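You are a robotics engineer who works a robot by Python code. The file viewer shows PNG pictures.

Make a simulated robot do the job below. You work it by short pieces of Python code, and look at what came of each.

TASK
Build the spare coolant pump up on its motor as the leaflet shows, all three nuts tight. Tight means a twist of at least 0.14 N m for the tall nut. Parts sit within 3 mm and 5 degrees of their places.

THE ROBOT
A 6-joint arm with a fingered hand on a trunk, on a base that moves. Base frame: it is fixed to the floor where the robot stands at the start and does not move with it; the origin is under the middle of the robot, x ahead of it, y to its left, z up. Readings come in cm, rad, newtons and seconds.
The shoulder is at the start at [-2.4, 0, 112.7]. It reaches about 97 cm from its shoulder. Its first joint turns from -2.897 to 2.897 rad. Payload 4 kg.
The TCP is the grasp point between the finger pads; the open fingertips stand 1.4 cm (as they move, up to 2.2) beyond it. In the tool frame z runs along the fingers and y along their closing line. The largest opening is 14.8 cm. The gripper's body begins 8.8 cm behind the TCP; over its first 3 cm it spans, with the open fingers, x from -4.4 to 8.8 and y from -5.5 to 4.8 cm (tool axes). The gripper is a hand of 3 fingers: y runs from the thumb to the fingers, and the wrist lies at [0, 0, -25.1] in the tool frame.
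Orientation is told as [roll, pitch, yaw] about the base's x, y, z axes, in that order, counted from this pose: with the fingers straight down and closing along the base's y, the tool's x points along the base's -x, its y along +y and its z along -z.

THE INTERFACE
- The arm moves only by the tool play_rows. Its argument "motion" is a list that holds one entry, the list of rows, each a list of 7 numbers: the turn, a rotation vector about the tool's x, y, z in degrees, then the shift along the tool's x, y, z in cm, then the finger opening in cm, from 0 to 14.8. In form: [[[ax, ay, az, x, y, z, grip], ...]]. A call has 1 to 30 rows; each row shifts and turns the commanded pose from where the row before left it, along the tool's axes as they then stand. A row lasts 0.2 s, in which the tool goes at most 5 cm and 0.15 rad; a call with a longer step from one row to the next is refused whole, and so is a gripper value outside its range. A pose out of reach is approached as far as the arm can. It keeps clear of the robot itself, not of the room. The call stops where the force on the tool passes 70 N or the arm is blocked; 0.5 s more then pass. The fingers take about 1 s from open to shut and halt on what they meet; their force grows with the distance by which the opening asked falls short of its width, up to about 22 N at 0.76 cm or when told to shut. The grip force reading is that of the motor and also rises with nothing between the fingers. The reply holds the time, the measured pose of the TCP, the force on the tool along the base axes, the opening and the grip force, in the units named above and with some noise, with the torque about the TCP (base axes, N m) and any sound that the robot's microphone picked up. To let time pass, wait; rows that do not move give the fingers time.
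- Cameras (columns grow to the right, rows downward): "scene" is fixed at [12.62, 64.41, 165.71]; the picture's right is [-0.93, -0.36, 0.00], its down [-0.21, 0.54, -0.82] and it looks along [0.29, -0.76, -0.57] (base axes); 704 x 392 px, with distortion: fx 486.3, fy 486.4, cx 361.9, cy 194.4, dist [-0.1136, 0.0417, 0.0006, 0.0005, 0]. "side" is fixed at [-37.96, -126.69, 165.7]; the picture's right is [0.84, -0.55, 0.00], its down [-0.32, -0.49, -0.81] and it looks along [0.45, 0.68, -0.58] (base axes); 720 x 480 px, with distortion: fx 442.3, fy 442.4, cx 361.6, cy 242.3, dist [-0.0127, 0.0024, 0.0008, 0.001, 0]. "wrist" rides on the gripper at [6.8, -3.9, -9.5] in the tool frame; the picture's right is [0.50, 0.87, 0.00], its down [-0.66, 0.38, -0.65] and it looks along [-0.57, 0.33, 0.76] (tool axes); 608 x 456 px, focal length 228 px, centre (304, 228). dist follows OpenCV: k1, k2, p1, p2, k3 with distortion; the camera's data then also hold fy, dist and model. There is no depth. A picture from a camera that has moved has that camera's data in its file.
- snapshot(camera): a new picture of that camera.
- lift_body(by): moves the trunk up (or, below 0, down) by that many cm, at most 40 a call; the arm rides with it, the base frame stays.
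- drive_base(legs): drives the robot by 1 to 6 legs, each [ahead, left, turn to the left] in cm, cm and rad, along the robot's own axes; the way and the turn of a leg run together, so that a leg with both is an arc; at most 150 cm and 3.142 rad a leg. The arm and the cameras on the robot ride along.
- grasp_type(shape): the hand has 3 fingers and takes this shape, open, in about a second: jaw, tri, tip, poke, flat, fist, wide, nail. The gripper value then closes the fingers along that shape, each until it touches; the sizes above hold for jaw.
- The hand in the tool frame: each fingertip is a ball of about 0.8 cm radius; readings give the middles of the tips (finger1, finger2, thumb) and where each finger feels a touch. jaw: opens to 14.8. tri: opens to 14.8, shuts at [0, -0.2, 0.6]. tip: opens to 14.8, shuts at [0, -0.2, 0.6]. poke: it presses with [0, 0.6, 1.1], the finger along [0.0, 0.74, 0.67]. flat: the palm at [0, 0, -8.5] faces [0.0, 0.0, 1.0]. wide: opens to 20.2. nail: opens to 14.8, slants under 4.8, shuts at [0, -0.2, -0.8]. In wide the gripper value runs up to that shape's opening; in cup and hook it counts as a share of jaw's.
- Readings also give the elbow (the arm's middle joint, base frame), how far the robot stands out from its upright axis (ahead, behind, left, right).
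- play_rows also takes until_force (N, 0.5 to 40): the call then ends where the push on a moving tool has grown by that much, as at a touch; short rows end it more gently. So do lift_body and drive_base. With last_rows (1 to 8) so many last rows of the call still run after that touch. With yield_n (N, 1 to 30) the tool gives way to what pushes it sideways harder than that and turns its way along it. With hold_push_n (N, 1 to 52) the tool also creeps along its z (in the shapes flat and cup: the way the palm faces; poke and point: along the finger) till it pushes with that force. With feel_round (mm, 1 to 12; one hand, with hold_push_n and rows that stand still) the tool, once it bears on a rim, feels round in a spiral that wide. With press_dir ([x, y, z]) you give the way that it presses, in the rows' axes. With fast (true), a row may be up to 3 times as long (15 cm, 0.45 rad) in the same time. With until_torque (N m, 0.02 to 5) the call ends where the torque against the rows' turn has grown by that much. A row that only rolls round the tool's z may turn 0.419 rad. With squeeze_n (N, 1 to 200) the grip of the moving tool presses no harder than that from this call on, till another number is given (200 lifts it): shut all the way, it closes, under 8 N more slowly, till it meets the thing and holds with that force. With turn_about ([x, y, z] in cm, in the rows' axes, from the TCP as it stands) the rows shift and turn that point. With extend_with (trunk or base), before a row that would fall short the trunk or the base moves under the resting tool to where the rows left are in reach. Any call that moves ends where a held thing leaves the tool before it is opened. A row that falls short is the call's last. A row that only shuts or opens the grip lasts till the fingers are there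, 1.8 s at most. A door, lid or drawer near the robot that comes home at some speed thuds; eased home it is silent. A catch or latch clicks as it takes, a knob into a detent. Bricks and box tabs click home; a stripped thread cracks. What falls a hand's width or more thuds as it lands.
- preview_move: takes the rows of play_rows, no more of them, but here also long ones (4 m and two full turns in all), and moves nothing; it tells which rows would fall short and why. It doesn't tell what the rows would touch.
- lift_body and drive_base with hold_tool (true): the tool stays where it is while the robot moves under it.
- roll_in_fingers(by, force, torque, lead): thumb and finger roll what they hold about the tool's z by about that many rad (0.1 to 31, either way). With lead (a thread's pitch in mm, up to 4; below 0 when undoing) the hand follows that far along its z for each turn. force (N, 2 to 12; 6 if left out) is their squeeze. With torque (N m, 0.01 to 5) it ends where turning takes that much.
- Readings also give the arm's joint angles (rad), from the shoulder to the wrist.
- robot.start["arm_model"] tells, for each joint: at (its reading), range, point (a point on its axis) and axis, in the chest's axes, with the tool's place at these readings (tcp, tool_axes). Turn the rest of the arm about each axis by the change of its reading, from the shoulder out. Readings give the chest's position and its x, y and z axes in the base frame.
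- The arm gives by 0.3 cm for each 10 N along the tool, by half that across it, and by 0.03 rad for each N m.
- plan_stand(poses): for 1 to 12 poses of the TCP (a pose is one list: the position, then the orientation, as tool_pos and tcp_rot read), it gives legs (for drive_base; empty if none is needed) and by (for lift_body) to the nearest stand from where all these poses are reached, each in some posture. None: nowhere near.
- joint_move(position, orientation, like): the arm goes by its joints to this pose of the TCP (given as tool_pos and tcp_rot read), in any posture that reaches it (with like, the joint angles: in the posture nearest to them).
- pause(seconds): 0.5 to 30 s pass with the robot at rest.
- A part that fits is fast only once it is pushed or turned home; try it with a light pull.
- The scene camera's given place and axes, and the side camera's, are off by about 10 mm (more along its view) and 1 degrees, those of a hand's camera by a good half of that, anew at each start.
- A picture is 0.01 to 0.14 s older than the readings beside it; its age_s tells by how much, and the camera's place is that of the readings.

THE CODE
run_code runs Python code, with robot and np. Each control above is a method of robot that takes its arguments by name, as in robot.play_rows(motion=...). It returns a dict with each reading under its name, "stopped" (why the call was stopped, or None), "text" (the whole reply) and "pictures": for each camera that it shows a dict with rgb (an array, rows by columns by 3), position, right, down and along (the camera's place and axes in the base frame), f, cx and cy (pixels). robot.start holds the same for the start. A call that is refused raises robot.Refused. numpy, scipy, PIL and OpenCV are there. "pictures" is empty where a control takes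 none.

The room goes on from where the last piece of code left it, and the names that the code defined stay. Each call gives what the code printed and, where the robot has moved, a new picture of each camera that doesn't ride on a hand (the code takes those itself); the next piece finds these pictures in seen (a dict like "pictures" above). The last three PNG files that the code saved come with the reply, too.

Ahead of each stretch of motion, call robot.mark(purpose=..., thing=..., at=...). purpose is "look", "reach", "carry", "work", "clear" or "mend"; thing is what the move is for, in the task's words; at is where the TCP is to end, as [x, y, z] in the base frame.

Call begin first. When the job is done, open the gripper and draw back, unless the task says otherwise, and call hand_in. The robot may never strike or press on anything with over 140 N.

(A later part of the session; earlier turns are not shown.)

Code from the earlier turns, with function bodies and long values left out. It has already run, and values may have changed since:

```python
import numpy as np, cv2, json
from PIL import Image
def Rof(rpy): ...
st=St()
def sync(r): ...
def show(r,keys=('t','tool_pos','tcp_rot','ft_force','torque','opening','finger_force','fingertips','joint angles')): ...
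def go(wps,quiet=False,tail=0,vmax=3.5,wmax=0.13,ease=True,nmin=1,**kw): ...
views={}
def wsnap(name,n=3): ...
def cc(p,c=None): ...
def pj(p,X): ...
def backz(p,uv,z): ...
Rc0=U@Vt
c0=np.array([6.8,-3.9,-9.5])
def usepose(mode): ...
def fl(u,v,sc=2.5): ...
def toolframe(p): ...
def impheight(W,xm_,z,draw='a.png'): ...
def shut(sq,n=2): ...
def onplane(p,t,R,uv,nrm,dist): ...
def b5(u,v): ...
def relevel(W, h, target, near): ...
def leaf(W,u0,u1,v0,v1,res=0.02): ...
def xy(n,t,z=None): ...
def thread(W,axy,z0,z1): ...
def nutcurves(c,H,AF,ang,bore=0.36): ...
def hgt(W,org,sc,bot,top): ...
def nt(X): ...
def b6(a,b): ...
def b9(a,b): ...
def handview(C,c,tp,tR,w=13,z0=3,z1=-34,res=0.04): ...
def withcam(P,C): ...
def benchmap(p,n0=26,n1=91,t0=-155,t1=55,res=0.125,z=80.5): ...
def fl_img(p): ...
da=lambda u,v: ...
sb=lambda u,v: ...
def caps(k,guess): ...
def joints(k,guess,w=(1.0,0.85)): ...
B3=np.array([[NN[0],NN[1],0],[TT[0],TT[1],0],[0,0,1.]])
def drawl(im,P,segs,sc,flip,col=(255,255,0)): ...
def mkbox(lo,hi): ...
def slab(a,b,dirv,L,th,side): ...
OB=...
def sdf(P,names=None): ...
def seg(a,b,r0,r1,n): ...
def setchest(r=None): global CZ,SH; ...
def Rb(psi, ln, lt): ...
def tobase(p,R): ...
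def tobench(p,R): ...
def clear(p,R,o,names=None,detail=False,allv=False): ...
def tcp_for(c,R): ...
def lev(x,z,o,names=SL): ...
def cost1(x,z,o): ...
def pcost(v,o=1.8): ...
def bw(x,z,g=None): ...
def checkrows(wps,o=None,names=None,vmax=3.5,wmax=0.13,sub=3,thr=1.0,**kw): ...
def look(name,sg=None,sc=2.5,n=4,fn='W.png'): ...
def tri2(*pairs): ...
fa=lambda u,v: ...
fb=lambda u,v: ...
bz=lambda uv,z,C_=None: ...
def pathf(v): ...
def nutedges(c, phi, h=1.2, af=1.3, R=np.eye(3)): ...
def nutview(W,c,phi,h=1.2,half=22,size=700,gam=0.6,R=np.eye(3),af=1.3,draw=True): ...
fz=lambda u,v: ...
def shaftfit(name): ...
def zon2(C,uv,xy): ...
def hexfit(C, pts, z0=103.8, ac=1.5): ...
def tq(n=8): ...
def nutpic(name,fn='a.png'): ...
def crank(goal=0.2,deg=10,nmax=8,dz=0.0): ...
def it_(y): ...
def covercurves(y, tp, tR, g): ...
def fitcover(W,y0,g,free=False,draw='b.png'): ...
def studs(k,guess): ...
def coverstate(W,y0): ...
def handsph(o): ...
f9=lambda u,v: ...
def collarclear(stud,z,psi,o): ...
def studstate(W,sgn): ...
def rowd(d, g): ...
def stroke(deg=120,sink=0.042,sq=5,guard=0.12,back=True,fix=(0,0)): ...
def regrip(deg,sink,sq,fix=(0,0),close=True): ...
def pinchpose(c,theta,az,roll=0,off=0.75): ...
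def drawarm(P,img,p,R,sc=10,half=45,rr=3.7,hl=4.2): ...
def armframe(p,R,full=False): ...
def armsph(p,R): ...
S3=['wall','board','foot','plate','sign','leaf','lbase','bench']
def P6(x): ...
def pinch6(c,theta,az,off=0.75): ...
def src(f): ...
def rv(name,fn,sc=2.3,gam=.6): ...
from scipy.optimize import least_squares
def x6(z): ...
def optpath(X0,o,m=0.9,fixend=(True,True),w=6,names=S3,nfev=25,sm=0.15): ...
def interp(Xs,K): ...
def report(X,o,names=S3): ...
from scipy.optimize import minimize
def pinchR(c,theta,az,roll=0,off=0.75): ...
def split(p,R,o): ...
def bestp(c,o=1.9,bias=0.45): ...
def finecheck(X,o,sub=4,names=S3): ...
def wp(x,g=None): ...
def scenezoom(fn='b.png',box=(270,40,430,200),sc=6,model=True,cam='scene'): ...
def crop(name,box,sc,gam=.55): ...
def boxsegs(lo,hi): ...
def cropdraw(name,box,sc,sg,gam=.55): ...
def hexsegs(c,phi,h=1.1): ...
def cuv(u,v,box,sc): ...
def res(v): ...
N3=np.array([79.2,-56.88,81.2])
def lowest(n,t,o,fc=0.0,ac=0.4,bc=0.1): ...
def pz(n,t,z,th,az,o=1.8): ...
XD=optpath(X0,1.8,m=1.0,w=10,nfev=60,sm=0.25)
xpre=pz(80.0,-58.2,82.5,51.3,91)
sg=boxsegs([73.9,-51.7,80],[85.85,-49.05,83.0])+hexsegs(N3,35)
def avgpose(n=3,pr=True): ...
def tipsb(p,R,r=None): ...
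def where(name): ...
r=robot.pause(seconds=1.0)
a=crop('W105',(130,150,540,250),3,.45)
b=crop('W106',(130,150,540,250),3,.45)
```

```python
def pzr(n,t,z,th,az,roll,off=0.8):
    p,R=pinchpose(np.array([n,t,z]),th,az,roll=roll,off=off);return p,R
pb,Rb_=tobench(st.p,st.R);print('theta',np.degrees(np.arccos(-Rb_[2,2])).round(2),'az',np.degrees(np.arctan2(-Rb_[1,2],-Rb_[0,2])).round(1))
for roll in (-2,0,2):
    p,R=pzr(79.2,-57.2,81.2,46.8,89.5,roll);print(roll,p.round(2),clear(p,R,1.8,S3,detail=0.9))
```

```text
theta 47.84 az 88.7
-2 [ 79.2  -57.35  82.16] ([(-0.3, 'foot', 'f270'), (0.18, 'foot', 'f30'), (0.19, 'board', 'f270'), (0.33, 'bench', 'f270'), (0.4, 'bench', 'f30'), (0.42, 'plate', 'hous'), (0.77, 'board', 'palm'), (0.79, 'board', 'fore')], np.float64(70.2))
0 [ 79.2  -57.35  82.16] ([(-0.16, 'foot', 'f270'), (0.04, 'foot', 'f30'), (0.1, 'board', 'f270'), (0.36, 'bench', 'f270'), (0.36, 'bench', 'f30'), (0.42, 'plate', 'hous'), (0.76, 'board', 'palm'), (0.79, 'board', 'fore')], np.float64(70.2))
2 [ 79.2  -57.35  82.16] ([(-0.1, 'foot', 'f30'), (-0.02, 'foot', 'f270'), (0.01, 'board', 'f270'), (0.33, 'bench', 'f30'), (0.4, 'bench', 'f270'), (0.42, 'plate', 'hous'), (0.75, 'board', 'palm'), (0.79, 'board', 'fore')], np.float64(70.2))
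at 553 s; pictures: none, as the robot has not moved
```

```python
p,R=tobase(*pzr(79.22,-57.2,81.05,46.8,88.7,1.7));print(clear(*tobench(p,R),1.8,S3,detail=0.7))
r=go([(p,R,1.8)],vmax=0.12,wmax=0.01,until_force=5,tail=3)
print(r.get('touch'),'F bench',B3@np.array(r.get('mean force') or r['ft_force']))
pp,Rt,X=where('W107')
Image.fromarray(cropdraw('W107',(0,100,608,356),2,sg)).save('a.png')
```

```text
([(-0.2, 'foot', 'f270'), (-0.16, 'foot', 'f30'), (0.11, 'board', 'f270'), (0.18, 'bench', 'f30'), (0.25, 'bench', 'f270'), (0.55, 'plate', 'hous')], np.float64(70.5))
stopped: stopped in row 11: the force on the tool changed by as much as was asked; the commanded pose now lies on the row's line, as far along as the tool got | t=556.1 tool_pos=[63.6, -74.29, 82.14] tcp_rot=[0.471, -0.685, -2.495] ft_force=[-0.6, -1.1, 0.9] torque=[0.07, -0.08, -0.09] opening=1.82 finger_force=0.0 fingertips=[[1.58, 0.74, 0.63], [-1.48, 0.89, 0.6], [0.02, -1.82, 0.56]] joint angles=[0.26, 1.297, 0.0, 0.7, -0.923, 1.012, 0.771]
    ['mean force: [-1.15, -2.33, 3.48]', 'touch: [[4.9, 1.84, -4.73], -, -]', "joints allow a turn about the tool's z of: [2.094, -3.665]", 'stops so far: 1', "stopped in row 11: the force on the tool changed by as much as was asked; the commanded pose now lies on the row's line, as far along as the tool got"]
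[[4.9, 1.84, -4.73], None, None] F bench [-0.58 -2.53  3.48]
cmd [ 79.09 -57.53  82.14] tool [ 79.09 -57.53  82.14] pic [ 79.17 -57.71  82.12] pic/Rt [ 79.16 -57.72  82.16]
tips [[80.57, -57.48, 80.98], [79.2, -59.34, 82.99], [77.58, -57.48, 81.12]] mid [ 79.08 -57.48  81.05]
([(0.03, 'board', 'f270'), (0.04, 'plate', 'hous'), (0.16, 'foot', 'f270'), (0.26, 'foot', 'f30'), (0.34, 'bench', 'f30'), (0.36, 'board', 'fore'), (0.38, 'bench', 'f270'), (0.44, 'plate', 'fore'), (0.74, 'board', 'palm')], np.float64(70.4))
at 556 s; pictures: scene, side, a.png
```

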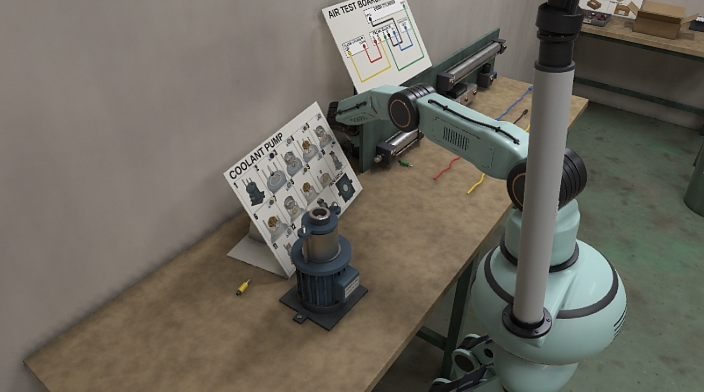

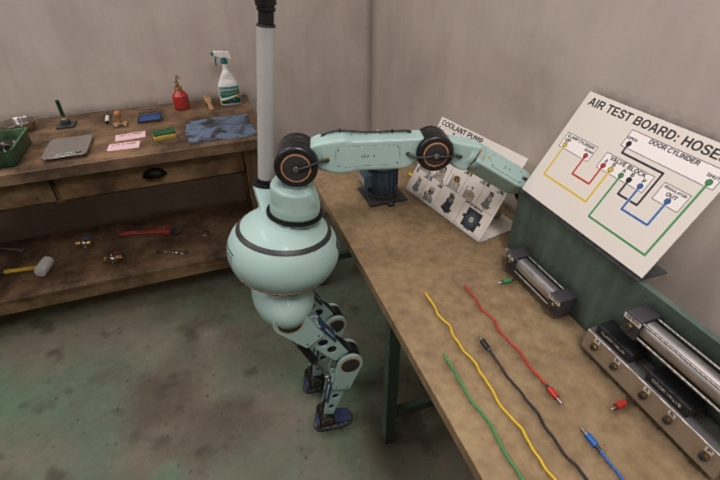

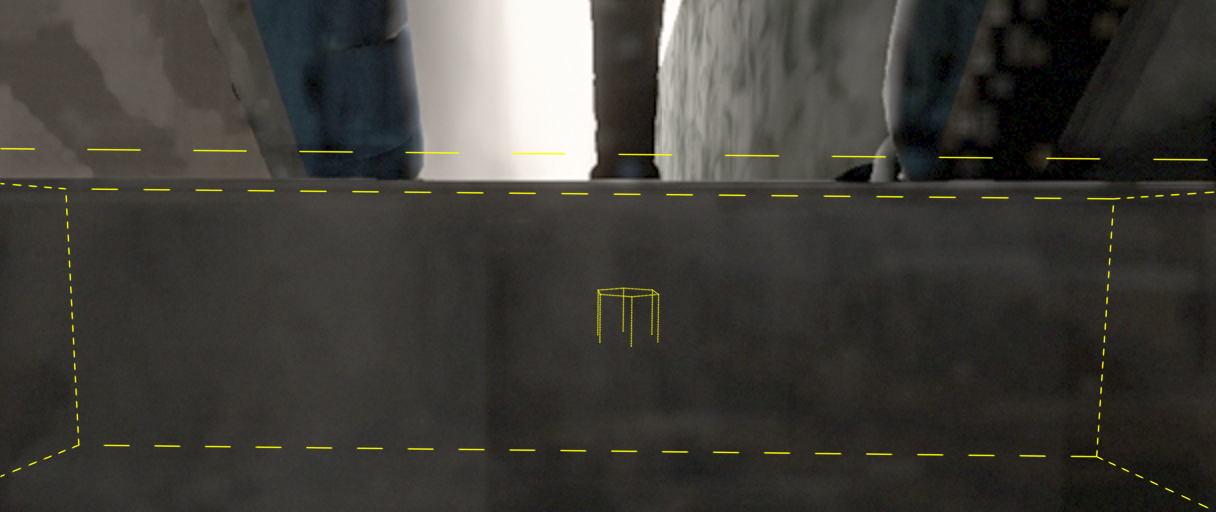

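```python
r=st.last;pt=np.array(r['tool_pos'])
for nm,p in (('tool',pt),('pic',pp)):
    cpt=B3@(p+Rt@np.array(r['touch'][0]));X=(p+np.array(r['fingertips'])@Rt.T)@B3.T
    print(nm,'contact',cpt.round(2),'tips rel to contact',(X-cpt)[[0,2]].round(2))
print('nut rel edge',N3[1]+51.7,N3[2]-82.98)
print('theta',np.degrees(np.arccos(-Rt[2,2])).round(2))
```

```text
tool contact [ 83.15 -51.82  82.95] tips rel to contact [[-2.64 -5.48 -1.98]
 [-5.64 -5.48 -1.85]]
pic contact [ 83.22 -52.    82.97] tips rel to contact [[-2.64 -5.48 -1.98]
 [-5.64 -5.48 -1.85]]
nut rel edge -5.18 -1.7800000000000011
theta 46.36
at 556 s; pictures: none, as the robot has not moved
```

```python
r=robot.play_rows(motion=[[[0,0,0,0,0,0,0.]]*4],squeeze_n=3);st.last=r;st.grip=0;show(r)
Rt=Rof(r['tcp_rot']);pt=np.array(r['tool_pos']);X=tipsb(pt,Rt);print('gap',np.linalg.norm(X[0]-X[2]).round(2),'F',B3@np.array(r.get('mean force') or r['ft_force']))
for t_ in (r.get('touch') or []):
    print(None if t_ is None else (B3@(pt+Rt@np.array(t_))).round(2))
```

```text
stopped: None | t=557.6 tool_pos=[63.62, -74.25, 82.13] tcp_rot=[0.474, -0.688, -2.494] ft_force=[0.4, -0.1, 0.0] torque=[-0.01, 0.0, 0.03] opening=0.0 finger_force=3.3 fingertips=[[0.58, 0.4, 0.68], [-0.69, 0.42, 0.73], [0.07, -0.54, 0.74]] joint angles=[0.258, 1.297, 0.0, 0.703, -0.929, 1.012, 0.773]
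    ['mean force: [0.06, -0.35, 0.19]', "joints allow a turn about the tool's z of: [2.094, -3.665]", 'stops so far: 1']
tips [[79.72, -57.77, 81.44], [79.12, -58.57, 82.21], [78.65, -57.8, 81.39]] mid [ 79.19 -57.78  81.41]
gap 1.07 F [ 0.14 -0.33  0.19]
at 558 s; pictures: scene, side
```

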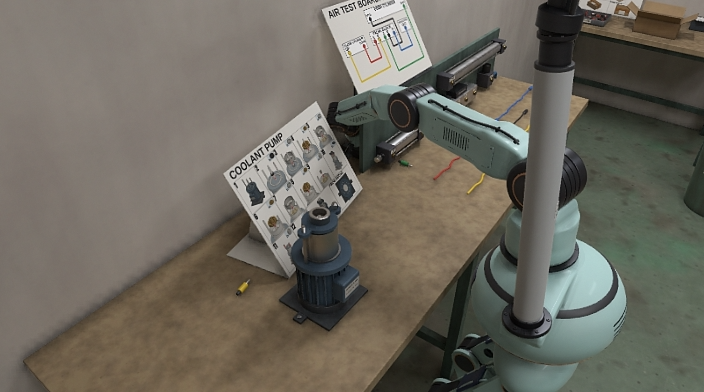

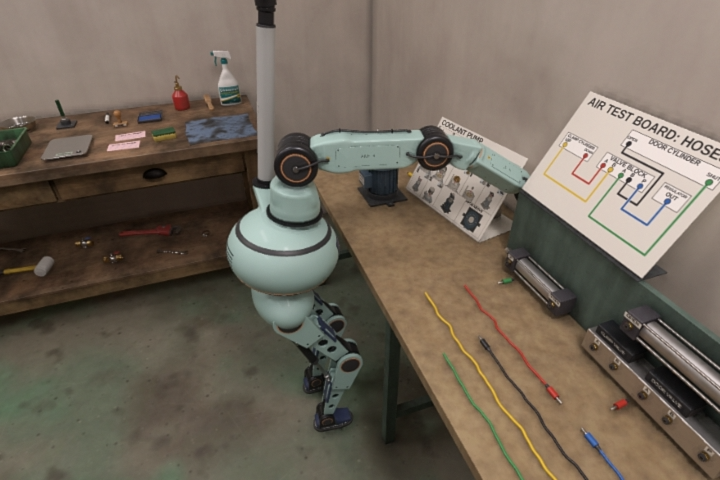

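```python
robot.mark(purpose='mend',thing='second stud nut (missed pinch, find it again)',at=[float(v) for v in np.round(wp(XD[4])[0],1)])
sync(st.last)
wps=[wp(pz(79.3,-57.6,81.7,48.0,89.3),0),wp(pz(79.6,-57.9,82.3,50.0,90),0),wp(xpre,0)]+[wp(x,0) for x in XD[11:3:-1]]
checkrows(wps,0.6,S3,vmax=1.0,wmax=0.05)
r=go(wps,vmax=1.0,wmax=0.05,until_force=4,tail=1)
pp,Rt,X=where('W108');W=wsnap('W108',8);usepose('pic')
Image.fromarray(cropdraw('W108',(0,0,608,456),2,sg)).save('a.png')
```

```text
18 rows; min 0.23 row 0 [ 79.1 -57.5  82.3] ([(0.23, 'foot', 'f270'), (0.26, 'plate', 'hous'), (0.32, 'foot', 'f30'), (0.35, 'board', 'f270')], np.float64(70.2))
stopped: None | t=563.8 tool_pos=[70.41, -75.44, 87.35] tcp_rot=[0.389, -0.981, -1.807] ft_force=[-0.5, 0.0, -0.1] torque=[0.0, 0.0, 0.0] opening=0.0 finger_force=2.8 fingertips=[[0.74, 0.47, 0.69], [-0.69, 0.42, 0.73], [0.07, -0.54, 0.74]] joint angles=[0.248, 1.155, 0.0, 0.991, -1.499, 0.689, 0.726]
    ["joints allow a turn about the tool's z of: [2.269, -3.665]", 'stops so far: 1']
cmd [ 85.8  -57.08  87.39] tool [ 85.98 -57.07  87.35] pic [ 85.95 -57.19  87.35] pic/Rt [ 85.95 -57.19  87.35]
tips [[86.64, -57.16, 86.48], [86.61, -58.0, 87.64], [85.73, -57.89, 86.8]] mid [ 86.19 -57.53  86.64]
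([(0.72, 'plate', 'neck')], np.float64(67.0))
at 570 s; pictures: scene, side, a.png
```

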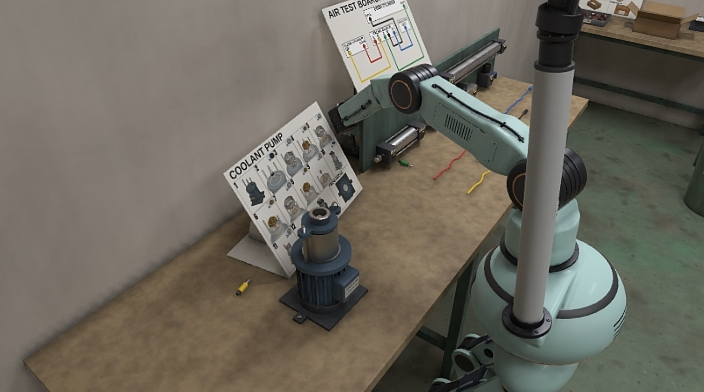

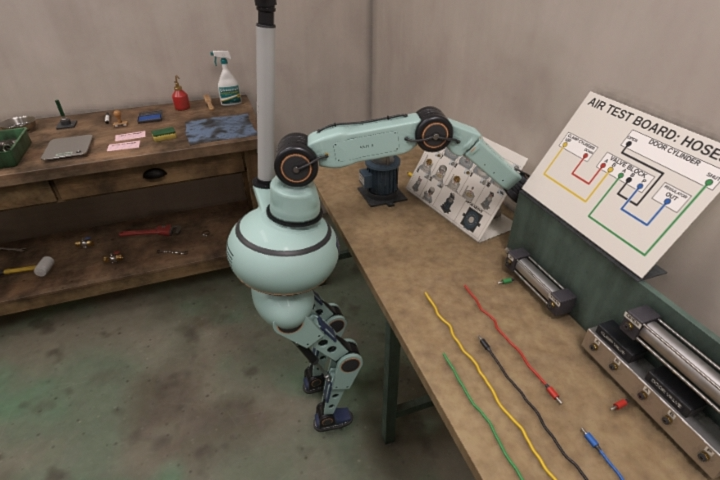

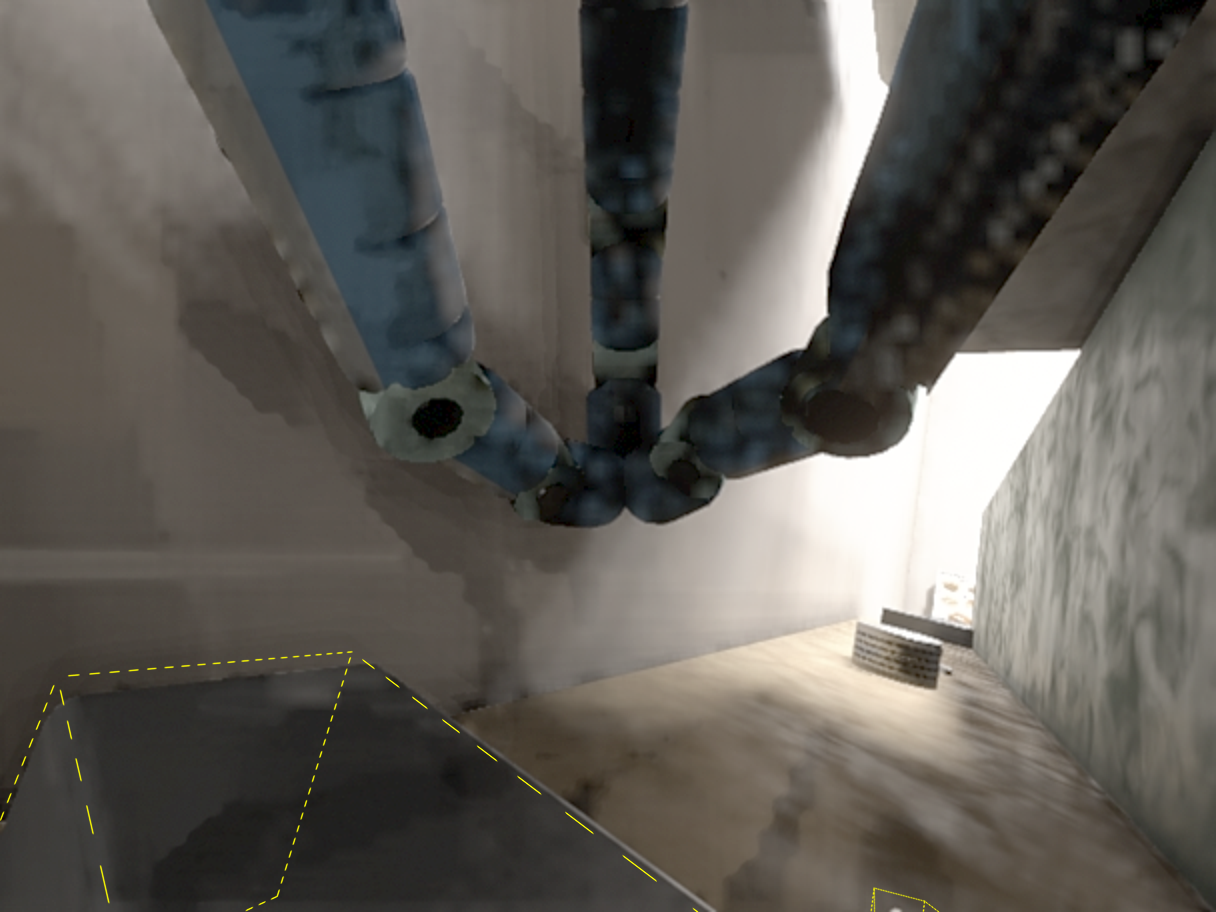

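```python
Image.fromarray(cropdraw('W108',(410,420,490,456),14,sg)).save('a.png')
C=cc(views['W108']);print((B3@backz(C,fl(895,909,2),81.15)[0]).round(2),(B3@C['position']).round(2))
def camview(x,pts):
    p,R=P6(x);cp=p+R@c0;Rc=Rc0@R.T;Xc=(np.array(pts)-cp)@Rc.T;uv=np.c_[228*Xc[:,0]/Xc[:,2]+304,228*Xc[:,1]/Xc[:,2]+228]
    hid=[cp[2]+(q[2]-cp[2])*(-51.85-cp[1])/(q[1]-cp[1])-82.9 for q in pts]
    return cp.round(1),(np.array([607,455])-uv).round(0).tolist(),np.round(hid,2)
pts=[[79.2,-55.4,81.15],[79.2,-56.9,81.15]]
for x in XD[:9]: print(x.round(1),camview(x,pts))
for i in (2,3,4):
  for dpsi in (-8,-15,-22):
    x=XD[i].copy();x[3]+=dpsi;print(i,dpsi,camview(x,pts),clear(*P6(x),0.6,S3,detail=0.9)[0])
```

```text
[ 79.6  -57.07  81.15] [ 79.68 -48.03  85.43]
[ 85.8 -51.4  86.6 130.7 -28.5  41.4] (array([ 78.1, -41.7,  86.7]), [[449.0, 356.0], [452.0, 345.0]], array([-0.31,  0.1 ]))
[ 85.8 -52.6  87.  131.3 -28.3  44.6] (array([ 78.3, -42.9,  86.5]), [[444.0, 382.0], [448.0, 369.0]], array([-0.22,  0.19]))
[ 85.8 -53.8  87.4 131.8 -28.2  47.5] (array([ 78.3, -44.1,  86.5]), [[437.0, 410.0], [441.0, 394.0]], array([-0.08,  0.35]))
[ 85.8 -55.4  87.5 132.2 -27.5  50.3] (array([ 78.4, -45.7,  86.3]), [[425.0, 442.0], [432.0, 422.0]], array([0.12, 0.55]))
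[ 85.8 -57.1  87.4 131.6 -25.9  53.1] (array([ 78.6, -47.2,  85.8]), [[413.0, 468.0], [420.0, 441.0]], array([0.26, 0.67]))
[ 85.6 -58.1  86.9 126.8 -24.4  55.2] (array([ 79.1, -47.8,  84.9]), [[421.0, 450.0], [425.0, 423.0]], array([0.01, 0.34]))
[ 85.1 -58.4  85.9 117.1 -22.4  54.9] (array([ 79.9, -47.4,  84. ]), [[440.0, 384.0], [435.0, 366.0]], array([-0.47, -0.22]))
[ 84.6 -58.6  84.9 109.6 -19.9  54.4] (array([ 80.5, -47.2,  83.3]), [[437.0, 334.0], [428.0, 322.0]], array([-0.81, -0.62]))
[ 84.1 -58.9  84.3 105.4 -15.4  54.3] (array([ 80.8, -47.1,  83. ]), [[421.0, 315.0], [412.0, 305.0]], array([-0.95, -0.79]))
2 -8 (array([ 79.2, -43.5,  86.3]), [[453.0, 385.0], [453.0, 370.0]], array([-0.2 ,  0.21])) [(0.88, 'board', 'neck'), (0.88, 'plate', 'neck'), (0.88, 'wall', 'f30')]
2 -15 (array([ 80. , -43. ,  86.4]), [[463.0, 363.0], [458.0, 349.0]], array([-0.26,  0.14])) [(0.64, 'wall', 'f30'), (0.88, 'board', 'neck'), (0.88, 'plate', 'neck')]
2 -22 (array([ 80.9, -42.6,  86.5]), [[468.0, 341.0], [461.0, 328.0]], array([-0.28,  0.12])) [(0.42, 'wall', 'f30'), (0.88, 'board', 'neck'), (0.88, 'plate', 'neck')]
3 -8 (array([ 79.3, -45.1,  86.1]), [[451.0, 417.0], [450.0, 397.0]], array([-0.04,  0.37])) [(0.65, 'board', 'neck'), (0.67, 'plate', 'neck'), (0.86, 'wall', 'f30'), (0.87, 'leaf', 'hous')]
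3 -15 (array([ 80.2, -44.6,  86.1]), [[468.0, 393.0], [462.0, 374.0]], array([-0.13,  0.28])) [(0.62, 'wall', 'f30'), (0.65, 'board', 'neck'), (0.67, 'plate', 'neck'), (0.87, 'leaf', 'hous')]
3 -22 (array([ 81. , -44.2,  86.2]), [[479.0, 368.0], [469.0, 352.0]], array([-0.17,  0.24])) [(0.4, 'wall', 'f30'), (0.65, 'board', 'neck'), (0.67, 'plate', 'neck'), (0.87, 'leaf', 'hous')]
4 -8 (array([ 79.5, -46.6,  85.6]), [[449.0, 443.0], [447.0, 417.0]], array([0.05, 0.44])) [(0.77, 'board', 'neck'), (0.77, 'plate', 'neck'), (0.79, 'leaf', 'hous'), (0.85, 'wall', 'f30')]
4 -15 (array([ 80.4, -46.2,  85.6]), [[473.0, 417.0], [464.0, 393.0]], array([-0.06,  0.32])) [(0.6, 'wall', 'f30'), (0.77, 'board', 'neck'), (0.77, 'plate', 'neck'), (0.79, 'leaf', 'hous')]
4 -22 (array([ 81.3, -45.8,  85.6]), [[491.0, 390.0], [477.0, 369.0]], array([-0.11,  0.27])) [(0.32, 'wall', 'f30'), (0.77, 'board', 'neck'), (0.77, 'plate', 'neck'), (0.79, 'leaf', 'hous')]
at 570 s; pictures: a.png
```

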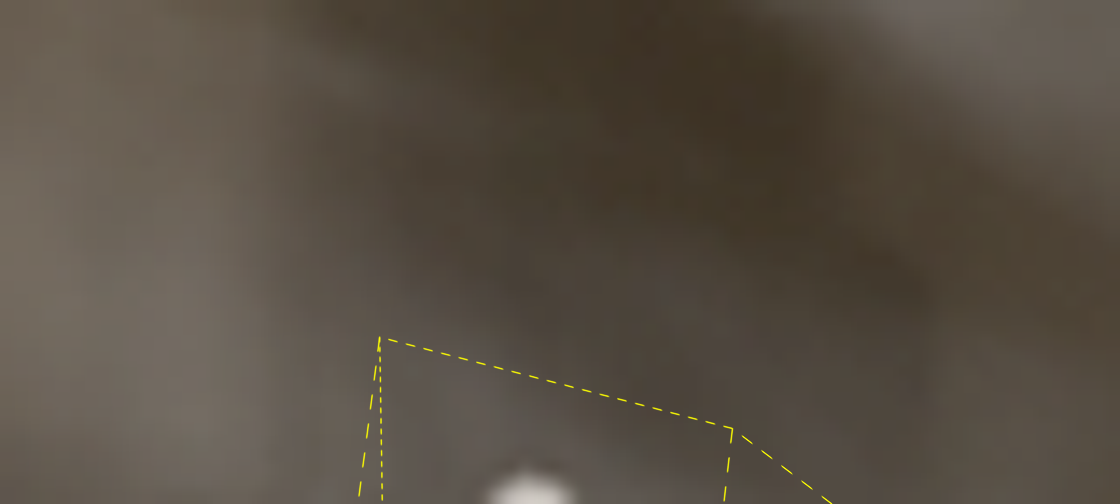

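```python
xv=XD[4].copy();xv[3]-=14;xv[0]-=0.25;xv[4]+=0.55
print(clear(*P6(xv),0.6,S3,detail=1.0))
r=go([wp(xv,0)],vmax=1.0,wmax=0.06,until_force=4,tail=1)
pp,Rt,X=where('W109');W=wsnap('W109',12);usepose('pic')
Image.fromarray(cropdraw('W109',(150,256,608,456),3,sg)).save('a.png')
Image.fromarray(cropdraw('W109',(430,376,560,456),10,[])).save('b.png')
```

```text
([(0.7, 'board', 'neck'), (0.72, 'plate', 'neck'), (0.81, 'leaf', 'hous'), (0.88, 'wall', 'f30')], np.float64(66.8))
stopped: None | t=573.3 tool_pos=[70.16, -75.39, 87.2] tcp_rot=[0.65, -0.857, -2.152] ft_force=[0.5, -0.2, -0.2] torque=[0.03, 0.01, -0.03] opening=0.0 finger_force=2.9 fingertips=[[0.74, 0.47, 0.69], [-0.69, 0.42, 0.73], [0.07, -0.54, 0.74]] joint angles=[0.246, 1.152, 0.0, 0.993, -1.477, 0.696, 0.949]
    ["joints allow a turn about the tool's z of: [1.92, -3.84]", 'stops so far: 1']
cmd [ 85.55 -57.08  87.39] tool [ 85.72 -57.08  87.2 ] pic [ 85.73 -57.29  87.35] pic/Rt [ 85.71 -57.31  87.34]
tips [[86.55, -57.31, 86.61], [86.2, -58.23, 87.65], [85.51, -57.92, 86.69]] mid [ 86.03 -57.61  86.65]
([(0.54, 'wall', 'f30'), (0.57, 'plate', 'neck'), (0.73, 'plate', 'hous')], np.float64(67.1))
at 582 s; pictures: scene, side, a.png, b.png
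```

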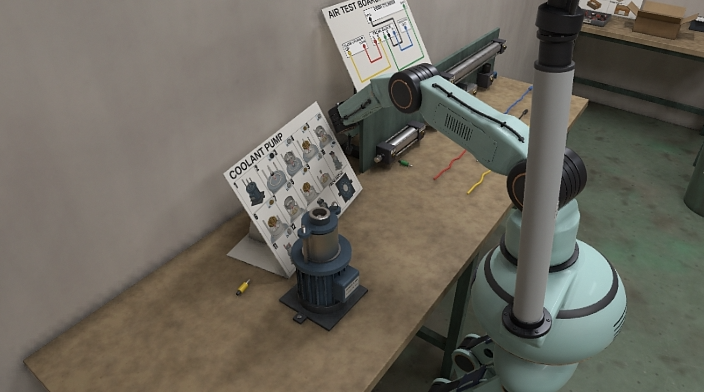

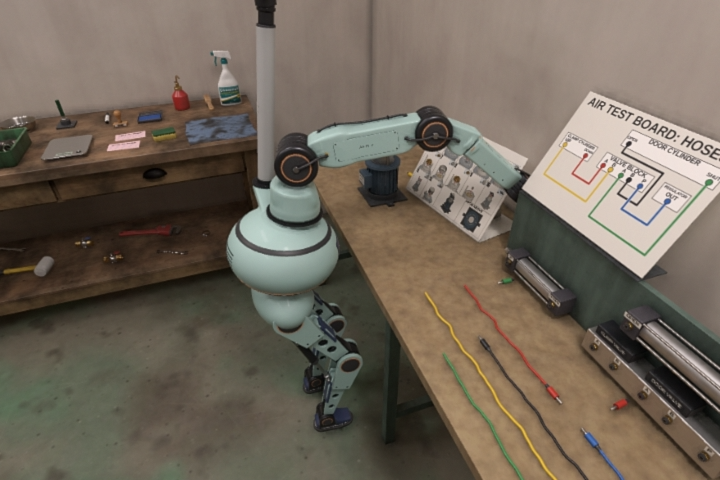

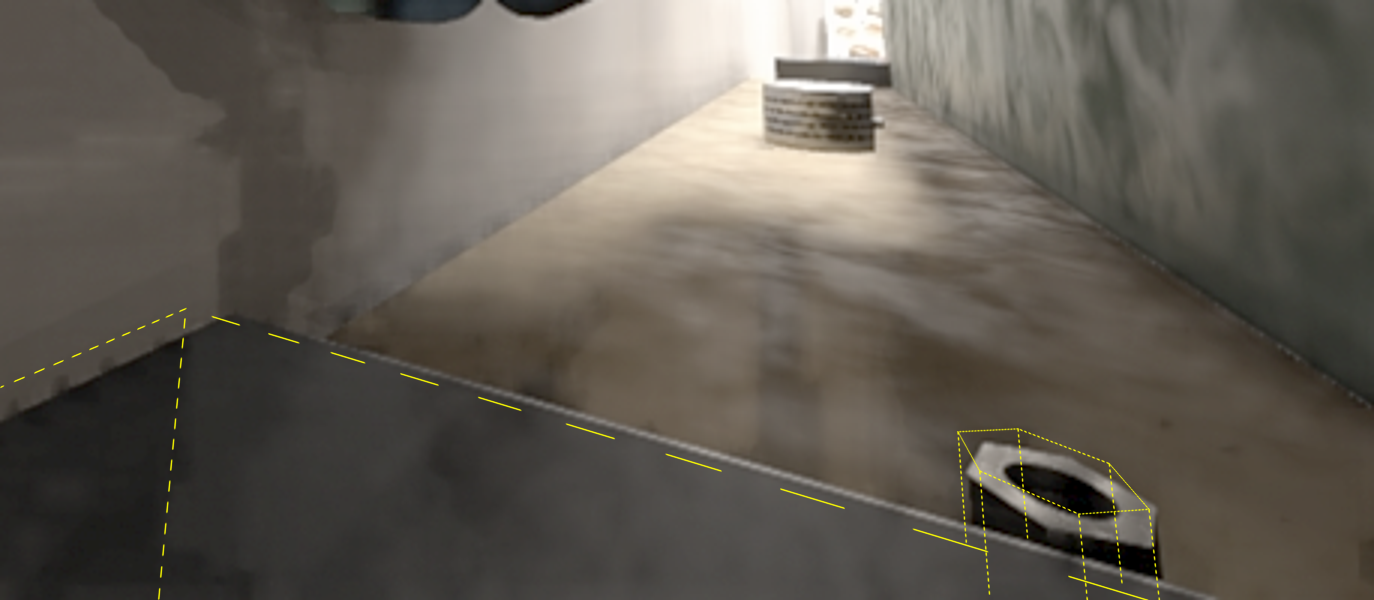

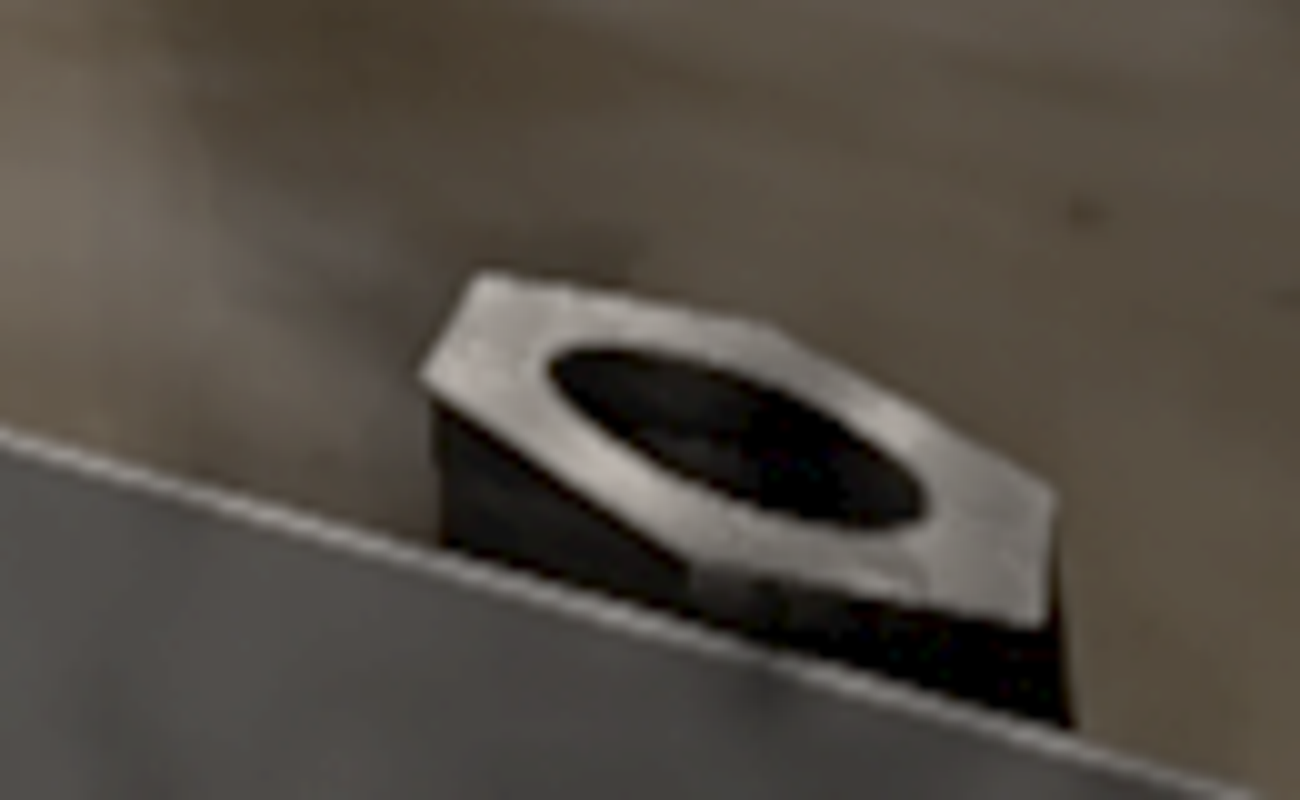

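```python
C=cc(views['W109'])
cor=np.array([cuv(u,v,(430,376),10) for u,v in ((480,270),(420,377),(690,563),(1047,628),(1057,492),(768,325))])
def hexpts(v,af=1.3): return np.array([[v[0]+af/np.sqrt(3)*np.cos(np.radians(v[3]+60*k)),v[1]+af/np.sqrt(3)*np.sin(np.radians(v[3]+60*k)),v[2]] for k in range(6)])
s=least_squares(lambda v:(pj(C,hexpts(v)@B3)[0]-cor).ravel(),[79.2,-56.5,81.15,-45]);print('free z',s.x.round(2),np.abs(s.fun).max().round(2))
for z in (81.1,81.2):
    s2=least_squares(lambda v:(pj(C,hexpts([v[0],v[1],z,v[2]],v[3])@B3)[0]-cor).ravel(),[79.2,-56.5,-45,1.3]);print(z,s2.x.round(2),np.abs(s2.fun).max().round(2))
print('cam',(B3@C['position']).round(2))
for z in (82.8,82.9,83.0):
    print(z,[(B3@backz(C,uv,z)[0]).round(2)[:2].tolist() for uv in (cuv(0,425,(430,376),10),cuv(1250,788,(430,376),10),cuv(228,314,(150,256),3),cuv(0,420,(150,256),3))])
print('wall',[(B3@backz(C,cuv(*uv,(150,256),3),80)[0]).round(2)[:2].tolist() for uv in ((330,338),(600,165))],'board',[(B3@backz(C,cuv(*uv,(150,256),3),80)[0]).round(2)[:2].tolist() for uv in ((1370,408),(1130,245))])
for w,uvs in (('W103b',[cuv(245,81,(250,280),4)]),('W108',[fl(363,665,2)]),('W109',[cuv(228,314,(150,256),3)]),('W101',[cuv(268,135,(315,270),10)])):
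    print(w,[(B3@backz(cc(views[w]),uvs[0],z)[0]).round(2)[:2].tolist() for z in (82.8,82.9,83.0)])
```

```text
free z [ 79.22 -56.33  81.27 -49.72] 0.79
81.1 [ 79.14 -56.71 -49.72   1.35] 0.79
81.2 [ 79.19 -56.49 -49.72   1.32] 0.79
cam [ 81.11 -47.21  85.36]
82.8 [[81.08, -52.27], [79.5, -52.28], [85.84, -52.19], [85.84, -50.25]]
82.9 [[81.08, -52.08], [79.56, -52.08], [85.66, -51.99], [85.66, -50.13]]
83.0 [[81.08, -51.88], [79.62, -51.88], [85.47, -51.8], [85.47, -50.01]]
wall [[88.81, -57.81], [89.24, -76.48]] board [[73.56, -64.35], [73.36, -74.32]]
W103b [[86.02, -52.15], [85.83, -51.87], [85.63, -51.59]]
W108 [[85.85, -51.92], [85.61, -51.77], [85.38, -51.62]]
W109 [[85.84, -52.19], [85.66, -51.99], [85.47, -51.8]]
W101 [[85.59, -51.89], [85.56, -51.81], [85.53, -51.74]]
at 582 s; pictures: none, as the robot has not moved
```

```python
OB['foot']=mkbox([73.8,-51.82,80],[85.7,-49.05,82.95])
N3=np.array([79.2,-56.22,81.22])
def tippose(c,th,az,roll,o,f=270):
    _,R=pinchpose(np.zeros(3),th,az,roll=roll);rho=0.8+o/2;T=np.array([rho*np.cos(np.radians(f)),rho*np.sin(np.radians(f)),0.6])
    return np.array(c)-R@T,R
def parts2(p,R,o):
    H,_=handsph(o);P=p+H[:51,:3]@R.T;dd=sdf(P,['foot','board','wall','bench'])-H[:51,3]
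    d,dist=clear(p,R,o,S3,allv=True)
    return dict(f1foot=dd[0,:17].min(),thfoot=dd[0,34:].min(),board=dd[1].min(),wall=dd[2].min(),bench=dd[3].min(),arm=d[51:].min(),reach=71.2-dist)
def bestpress(c,o,f=270,x0=(49,98,0)):
    def con(v):
        q=parts2(*tippose(c,v[0],v[1],v[2],o,f),o);m=v[3]
        return np.array([q['f1foot']-m,q['thfoot']-m,q['board']-.3,q['wall']-.35,q['bench']-.2,q['arm']-.45,q['reach']])
    s=minimize(lambda v:-v[3],[*x0,-.5],method='SLSQP',constraints=dict(type='ineq',fun=con),options=dict(maxiter=80,eps=1e-3))
    return s.x.round(2),{k:round(float(x),2) for k,x in parts2(*tippose(c,*s.x[:3],o,f),o).items()}
for o in (1.8,3,4,5,6,7,8):
    print(o,bestpress(N3+[0,0,0.65],o),flush=True)
    print(' ',bestpress(N3+[0,0,0.65],o,x0=(50,104,8)))
```

```text
1.8 (array([45.84, 89.78,  0.49, -0.09]), {'f1foot': -0.09, 'thfoot': -0.09, 'board': 1.53, 'wall': 3.1, 'bench': 1.09, 'arm': 0.45, 'reach': -0.0})
  (array([ 46.1 , 101.57,   7.57,  -1.1 ]), {'f1foot': -1.1, 'thfoot': 0.47, 'board': 0.57, 'wall': 4.45, 'bench': 0.83, 'arm': 0.34, 'reach': 3.46})
3 (array([46.63, 91.35, -0.19, -0.04]), {'f1foot': -0.04, 'thfoot': -0.04, 'board': 1.62, 'wall': 2.42, 'bench': 1.1, 'arm': 0.51, 'reach': -0.0})
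  (array([-5056.19,  9981.81,  5648.21,    -1.64]), {'f1foot': -1.65, 'thfoot': 3.55, 'board': 1.91, 'wall': 2.13, 'bench': 0.09, 'arm': -2.89, 'reach': -3.58})
4 (array([47.12, 92.65, -0.66,  0.05]), {'f1foot': 0.05, 'thfoot': 0.05, 'board': 1.69, 'wall': 1.83, 'bench': 1.1, 'arm': 0.45, 'reach': -0.0})
  (array([47.12, 92.65, -0.66,  0.05]), {'f1foot': 0.05, 'thfoot': 0.05, 'board': 1.69, 'wall': 1.83, 'bench': 1.1, 'arm': 0.45, 'reach': 0.0})
5 (array([47.6 , 94.01, -0.05,  0.18]), {'f1foot': 0.18, 'thfoot': 0.18, 'board': 1.74, 'wall': 1.27, 'bench': 1.1, 'arm': 0.45, 'reach': -0.0})
  (array([ 47.43, 107.18,   7.14,  -1.38]), {'f1foot': -1.38, 'thfoot': 0.73, 'board': 0.74, 'wall': 2.96, 'bench': 0.58, 'arm': 0.4, 'reach': 3.83})
6 (array([47.7 , 95.59,  2.58,  0.41]), {'f1foot': 0.41, 'thfoot': 0.41, 'board': 1.76, 'wall': 0.83, 'bench': 0.88, 'arm': 0.45, 'reach': -0.0})
  (array([47.93, 95.6 ,  2.7 ,  0.4 ]), {'f1foot': 0.4, 'thfoot': 0.4, 'board': 1.75, 'wall': 0.84, 'bench': 0.87, 'arm': 0.55, 'reach': 0.01})
7 (array([47.38, 97.35,  6.67,  0.71]), {'f1foot': 0.71, 'thfoot': 0.71, 'board': 1.8, 'wall': 0.56, 'bench': 0.47, 'arm': 0.45, 'reach': 0.0})
  (array([47.38, 97.35,  6.67,  0.71]), {'f1foot': 0.71, 'thfoot': 0.71, 'board': 1.8, 'wall': 0.56, 'bench': 0.47, 'arm': 0.45, 'reach': -0.0})
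8 (array([ 47.24, 100.53,   8.73,   2.33]), {'f1foot': 0.96, 'thfoot': 0.96, 'board': 1.9, 'wall': 0.34, 'bench': 0.18, 'arm': 0.44, 'reach': 0.49})
  (array([ 47.24, 100.78,   8.52,   0.95]), {'f1foot': 0.95, 'thfoot': 0.96, 'board': 1.88, 'wall': 0.35, 'bench': 0.2, 'arm': 0.43, 'reach': 0.57})
at 582 s; pictures: none, as the robot has not moved
```

```python
def to6(p,R):
    z=-R[:,2];th=np.degrees(np.arccos(z[2]));az=np.arctan2(z[1],z[0]);ln,lt=th*np.cos(az),th*np.sin(az)
    D=Rb(0,ln,lt).T@R;ps=-np.degrees(np.arctan2(D[1,0],D[0,0]))%360
    x=np.array([*p,ps,ln,lt]);assert np.abs(Rb(*x[3:])-R).max()<1e-3,np.abs(Rb(*x[3:])-R).max();return x
O=7.0
def bestpress2(c,o,x0=(48,98,5),roll=None):
    def f(v):
        q=parts2(*tippose(c,v[0],v[1],v[2] if roll is None else roll,o),o)
        a=np.array([q['f1foot'],q['thfoot']+.15,q['board']-.2,q['wall']-.1,q['bench']+.15,q['arm']-.1,q['reach']+.6])
        return np.log(np.exp(-a*8).sum())/8
    s=minimize(f,x0,method='Nelder-Mead',options=dict(xatol=.05,fatol=.002,initial_simplex=np.array(x0)+np.vstack([np.zeros(3),np.eye(3)*1.5])))
    if roll is not None: s.x[2]=roll
    return s.x.round(2),{k:round(float(x),2) for k,x in parts2(*tippose(c,*s.x[:3],o),o).items()}
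for c_ in ([79.12,-55.55,82.8],[79.12,-55.55,81.95],[79.3,-56.5,81.95],[79.5,-57.55,81.95],[79.5,-57.7,82.6]):
    print(c_,bestpress2(np.array(c_),O))
```

```text
[79.12, -55.55, 82.8] (array([46.34, 96.07,  7.72]), {'f1foot': 0.67, 'thfoot': 1.21, 'board': 1.8, 'wall': 0.55, 'bench': 1.31, 'arm': 0.37, 'reach': -0.09})
[79.12, -55.55, 81.95] (array([45.85, 96.97,  7.77]), {'f1foot': 0.6, 'thfoot': 0.56, 'board': 1.74, 'wall': 0.64, 'bench': 0.46, 'arm': 0.44, 'reach': 0.01})
[79.3, -56.5, 81.95] (array([48.22, 98.63,  7.35]), {'f1foot': 0.67, 'thfoot': 0.84, 'board': 1.79, 'wall': 0.64, 'bench': 0.47, 'arm': 0.55, 'reach': 0.29})
[79.5, -57.55, 81.95] (array([ 50.77, 101.06,   6.3 ]), {'f1foot': 0.69, 'thfoot': 1.24, 'board': 1.81, 'wall': 0.68, 'bench': 0.55, 'arm': 0.66, 'reach': 0.8})
[79.5, -57.7, 82.6] (array([51.24, 99.31, 10.56]), {'f1foot': 0.64, 'thfoot': 1.87, 'board': 1.89, 'wall': 0.71, 'bench': 0.77, 'arm': 0.68, 'reach': 0.28})
at 582 s; pictures: none, as the robot has not moved
```

```python
h2=to6(*tippose([79.4,-57.5,82.9],51.0,99.5,9,O));h1=to6(*tippose([79.12,-55.55,82.45],46.3,96.6,7.7,O));hp=to6(*tippose([79.12,-55.55,81.85],45.9,97,7.7,O));he=to6(*tippose([79.5,-57.55,81.95],50.7,100.5,6.5,O))
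for x in (h2,h1,hp,he): print(x.round(2),clear(*P6(x),O,S3,detail=0.9))
X0=interp([xv,XD[6],XD[7],h2],9);os_=np.array([0.6,0.6,0.6,0.6,1,2,3.5,5.5,O])
XE=optpath(X0,np.r_[os_[1:],O],m=0.85,w=10,nfev=50,sm=0.25);report(XE,os_)
wps=[wp(x,float(o) if o>0.7 else 0) for x,o in zip(XE[1:],os_[1:])]+[wp((h2+h1)/2,O),wp(h1,O)]
checkrows(wps,None,S3,vmax=0.8,wmax=0.04)
```

```text
[ 83.44 -57.33  84.48 108.3   -8.42  50.3 ] ([(0.42, 'plate', 'hous'), (0.54, 'leaf', 'hous'), (0.71, 'foot', 'f30'), (0.74, 'wall', 'f30')], np.float64(70.7))
[ 83.15 -55.78  84.04 104.1   -5.32  45.99] ([(0.34, 'leaf', 'hous'), (0.38, 'plate', 'hous'), (0.6, 'wall', 'f30'), (0.63, 'foot', 'f30'), (0.65, 'plate', 'neck')], np.float64(71.2))
[ 83.15 -55.76  83.44 104.5   -5.59  45.56] ([(0.37, 'bench', 'f30'), (0.43, 'leaf', 'hous'), (0.46, 'foot', 'f270'), (0.52, 'plate', 'hous'), (0.6, 'foot', 'f30'), (0.64, 'wall', 'f30')], np.float64(71.2))
[ 83.49 -57.44  83.66 106.8   -9.24  49.85] ([(0.53, 'bench', 'f30'), (0.62, 'wall', 'f30'), (0.66, 'plate', 'hous'), (0.74, 'foot', 'f30'), (0.75, 'leaf', 'hous')], np.float64(70.6))
[85.6, -57.1, 87.4, 117.6, -25.3, 53.1] 66.8 [(0.7, 'board', 'neck'), (0.72, 'plate', 'neck'), (0.81, 'leaf', 'hous')]
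[85.6, -57.8, 87.0, 117.3, -24.5, 54.7] 67.4 [(0.79, 'plate', 'hous'), (0.81, 'leaf', 'hous'), (0.82, 'board', 'neck')]
[85.4, -58.4, 86.5, 115.2, -23.7, 55.6] 67.8 [(0.82, 'board', 'neck'), (0.82, 'leaf', 'hous'), (0.84, 'plate', 'hous')]
[85.0, -58.7, 86.0, 111.9, -22.0, 55.8] 68.1 [(0.84, 'foot', 'cam'), (0.86, 'leaf', 'hous'), (0.86, 'plate', 'hous')]
[84.6, -58.9, 85.5, 109.0, -19.1, 55.5] 68.6 [(0.81, 'leaf', 'hous'), (0.83, 'foot', 'cam'), (0.84, 'plate', 'hous')]
[84.1, -59.0, 85.1, 107.8, -15.3, 55.4] 69.4 [(0.84, 'foot', 'cam'), (0.85, 'leaf', 'hous'), (0.85, 'plate', 'hous')]
[83.6, -59.0, 84.6, 108.1, -11.7, 55.1] 70.2 [(0.88, 'leaf', 'hous'), (0.92, 'foot', 'cam'), (0.97, 'plate', 'hous')]
[83.4, -58.5, 84.4, 108.3, -9.0, 53.9] 70.8 [(0.67, 'foot', 'f30'), (0.87, 'leaf', 'hous'), (0.98, 'plate', 'hous')]
[83.4, -57.3, 84.5, 108.3, -8.4, 50.3] 70.7 [(0.42, 'plate', 'hous'), (0.54, 'leaf', 'hous'), (0.71, 'foot', 'f30')]
15 rows; min 0.34 row 14 [ 83.2 -55.8  84. ] ([(0.34, 'leaf', 'hous'), (0.38, 'plate', 'hous'), (0.6, 'wall', 'f30'), (0.63, 'foot', 'f30')], np.float64(71.2))
at 582 s; pictures: none, as the robot has not moved
```

```python
h1=to6(*tippose([79.1,-55.55,82.45],46.0,96.8,7.7,O))
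robot.mark(purpose='mend',thing='second stud nut (slide it away from the foot with the thumb)',at=[float(v) for v in np.round(wp(he)[0],1)])
h2b=to6(*tippose([79.3,-57.5,82.7],50.9,99.5,8,O))
wps=[wp(x,float(o) if o>0.7 else 0) for x,o in zip(XE[1:-1],os_[1:-1])]+[wp(h2b,O),wp((h2b+h1)/2,O),wp(h1,O)]
checkrows(wps,None,S3,vmax=0.7,wmax=0.035)
r=go(wps,vmax=0.7,wmax=0.035,until_force=3,tail=3,squeeze_n=200)
pp,Rt,X=where('W110');tipsb(np.array(r['tool_pos']),Rt)
sg=boxsegs([73.8,-51.82,80],[85.7,-49.05,82.95])+hexsegs(N3,10)
Image.fromarray(cropdraw('W110',(0,0,608,456),2,sg)).save('a.png')
```

```text
17 rows; min 0.27 row 15 [ 83.2 -56.   84.1] ([(0.27, 'plate', 'hous'), (0.43, 'leaf', 'hous')], np.float64(71.1))
stopped: None | t=586.8 tool_pos=[68.09, -73.46, 84.01] tcp_rot=[0.376, -0.729, -2.216] ft_force=[-0.5, 0.6, 0.0] torque=[-0.04, 0.0, 0.01] opening=7.0 finger_force=0.0 fingertips=[[3.73, 2.21, 0.58], [-3.7, 2.12, 0.62], [0.0, -4.27, 0.6]] joint angles=[0.232, 1.319, 0.0, 0.586, -0.892, 0.991, 0.501]
    ['mean force: [-0.07, -0.37, -0.2]', "joints allow a turn about the tool's z of: [2.443, -3.491]", 'stops so far: 1']
cmd [ 83.13 -55.78  84.04] tool [ 83.26 -55.68  84.01] pic [ 83.37 -55.9   84.05] pic/Rt [ 83.36 -55.9   84.09]
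tips [[86.63, -54.1, 81.81], [84.33, -59.19, 86.7], [79.36, -55.7, 82.5]] mid [ 82.99 -54.9   82.15]
([(0.17, 'plate', 'hous'), (0.44, 'wall', 'f30'), (0.48, 'plate', 'neck'), (0.55, 'leaf', 'hous')], np.float64(71.3))
tips [[86.52, -53.87, 81.73], [84.23, -58.97, 86.63], [79.26, -55.48, 82.42]] mid [ 82.89 -54.67  82.08]
at 587 s; pictures: scene, side, a.png
```

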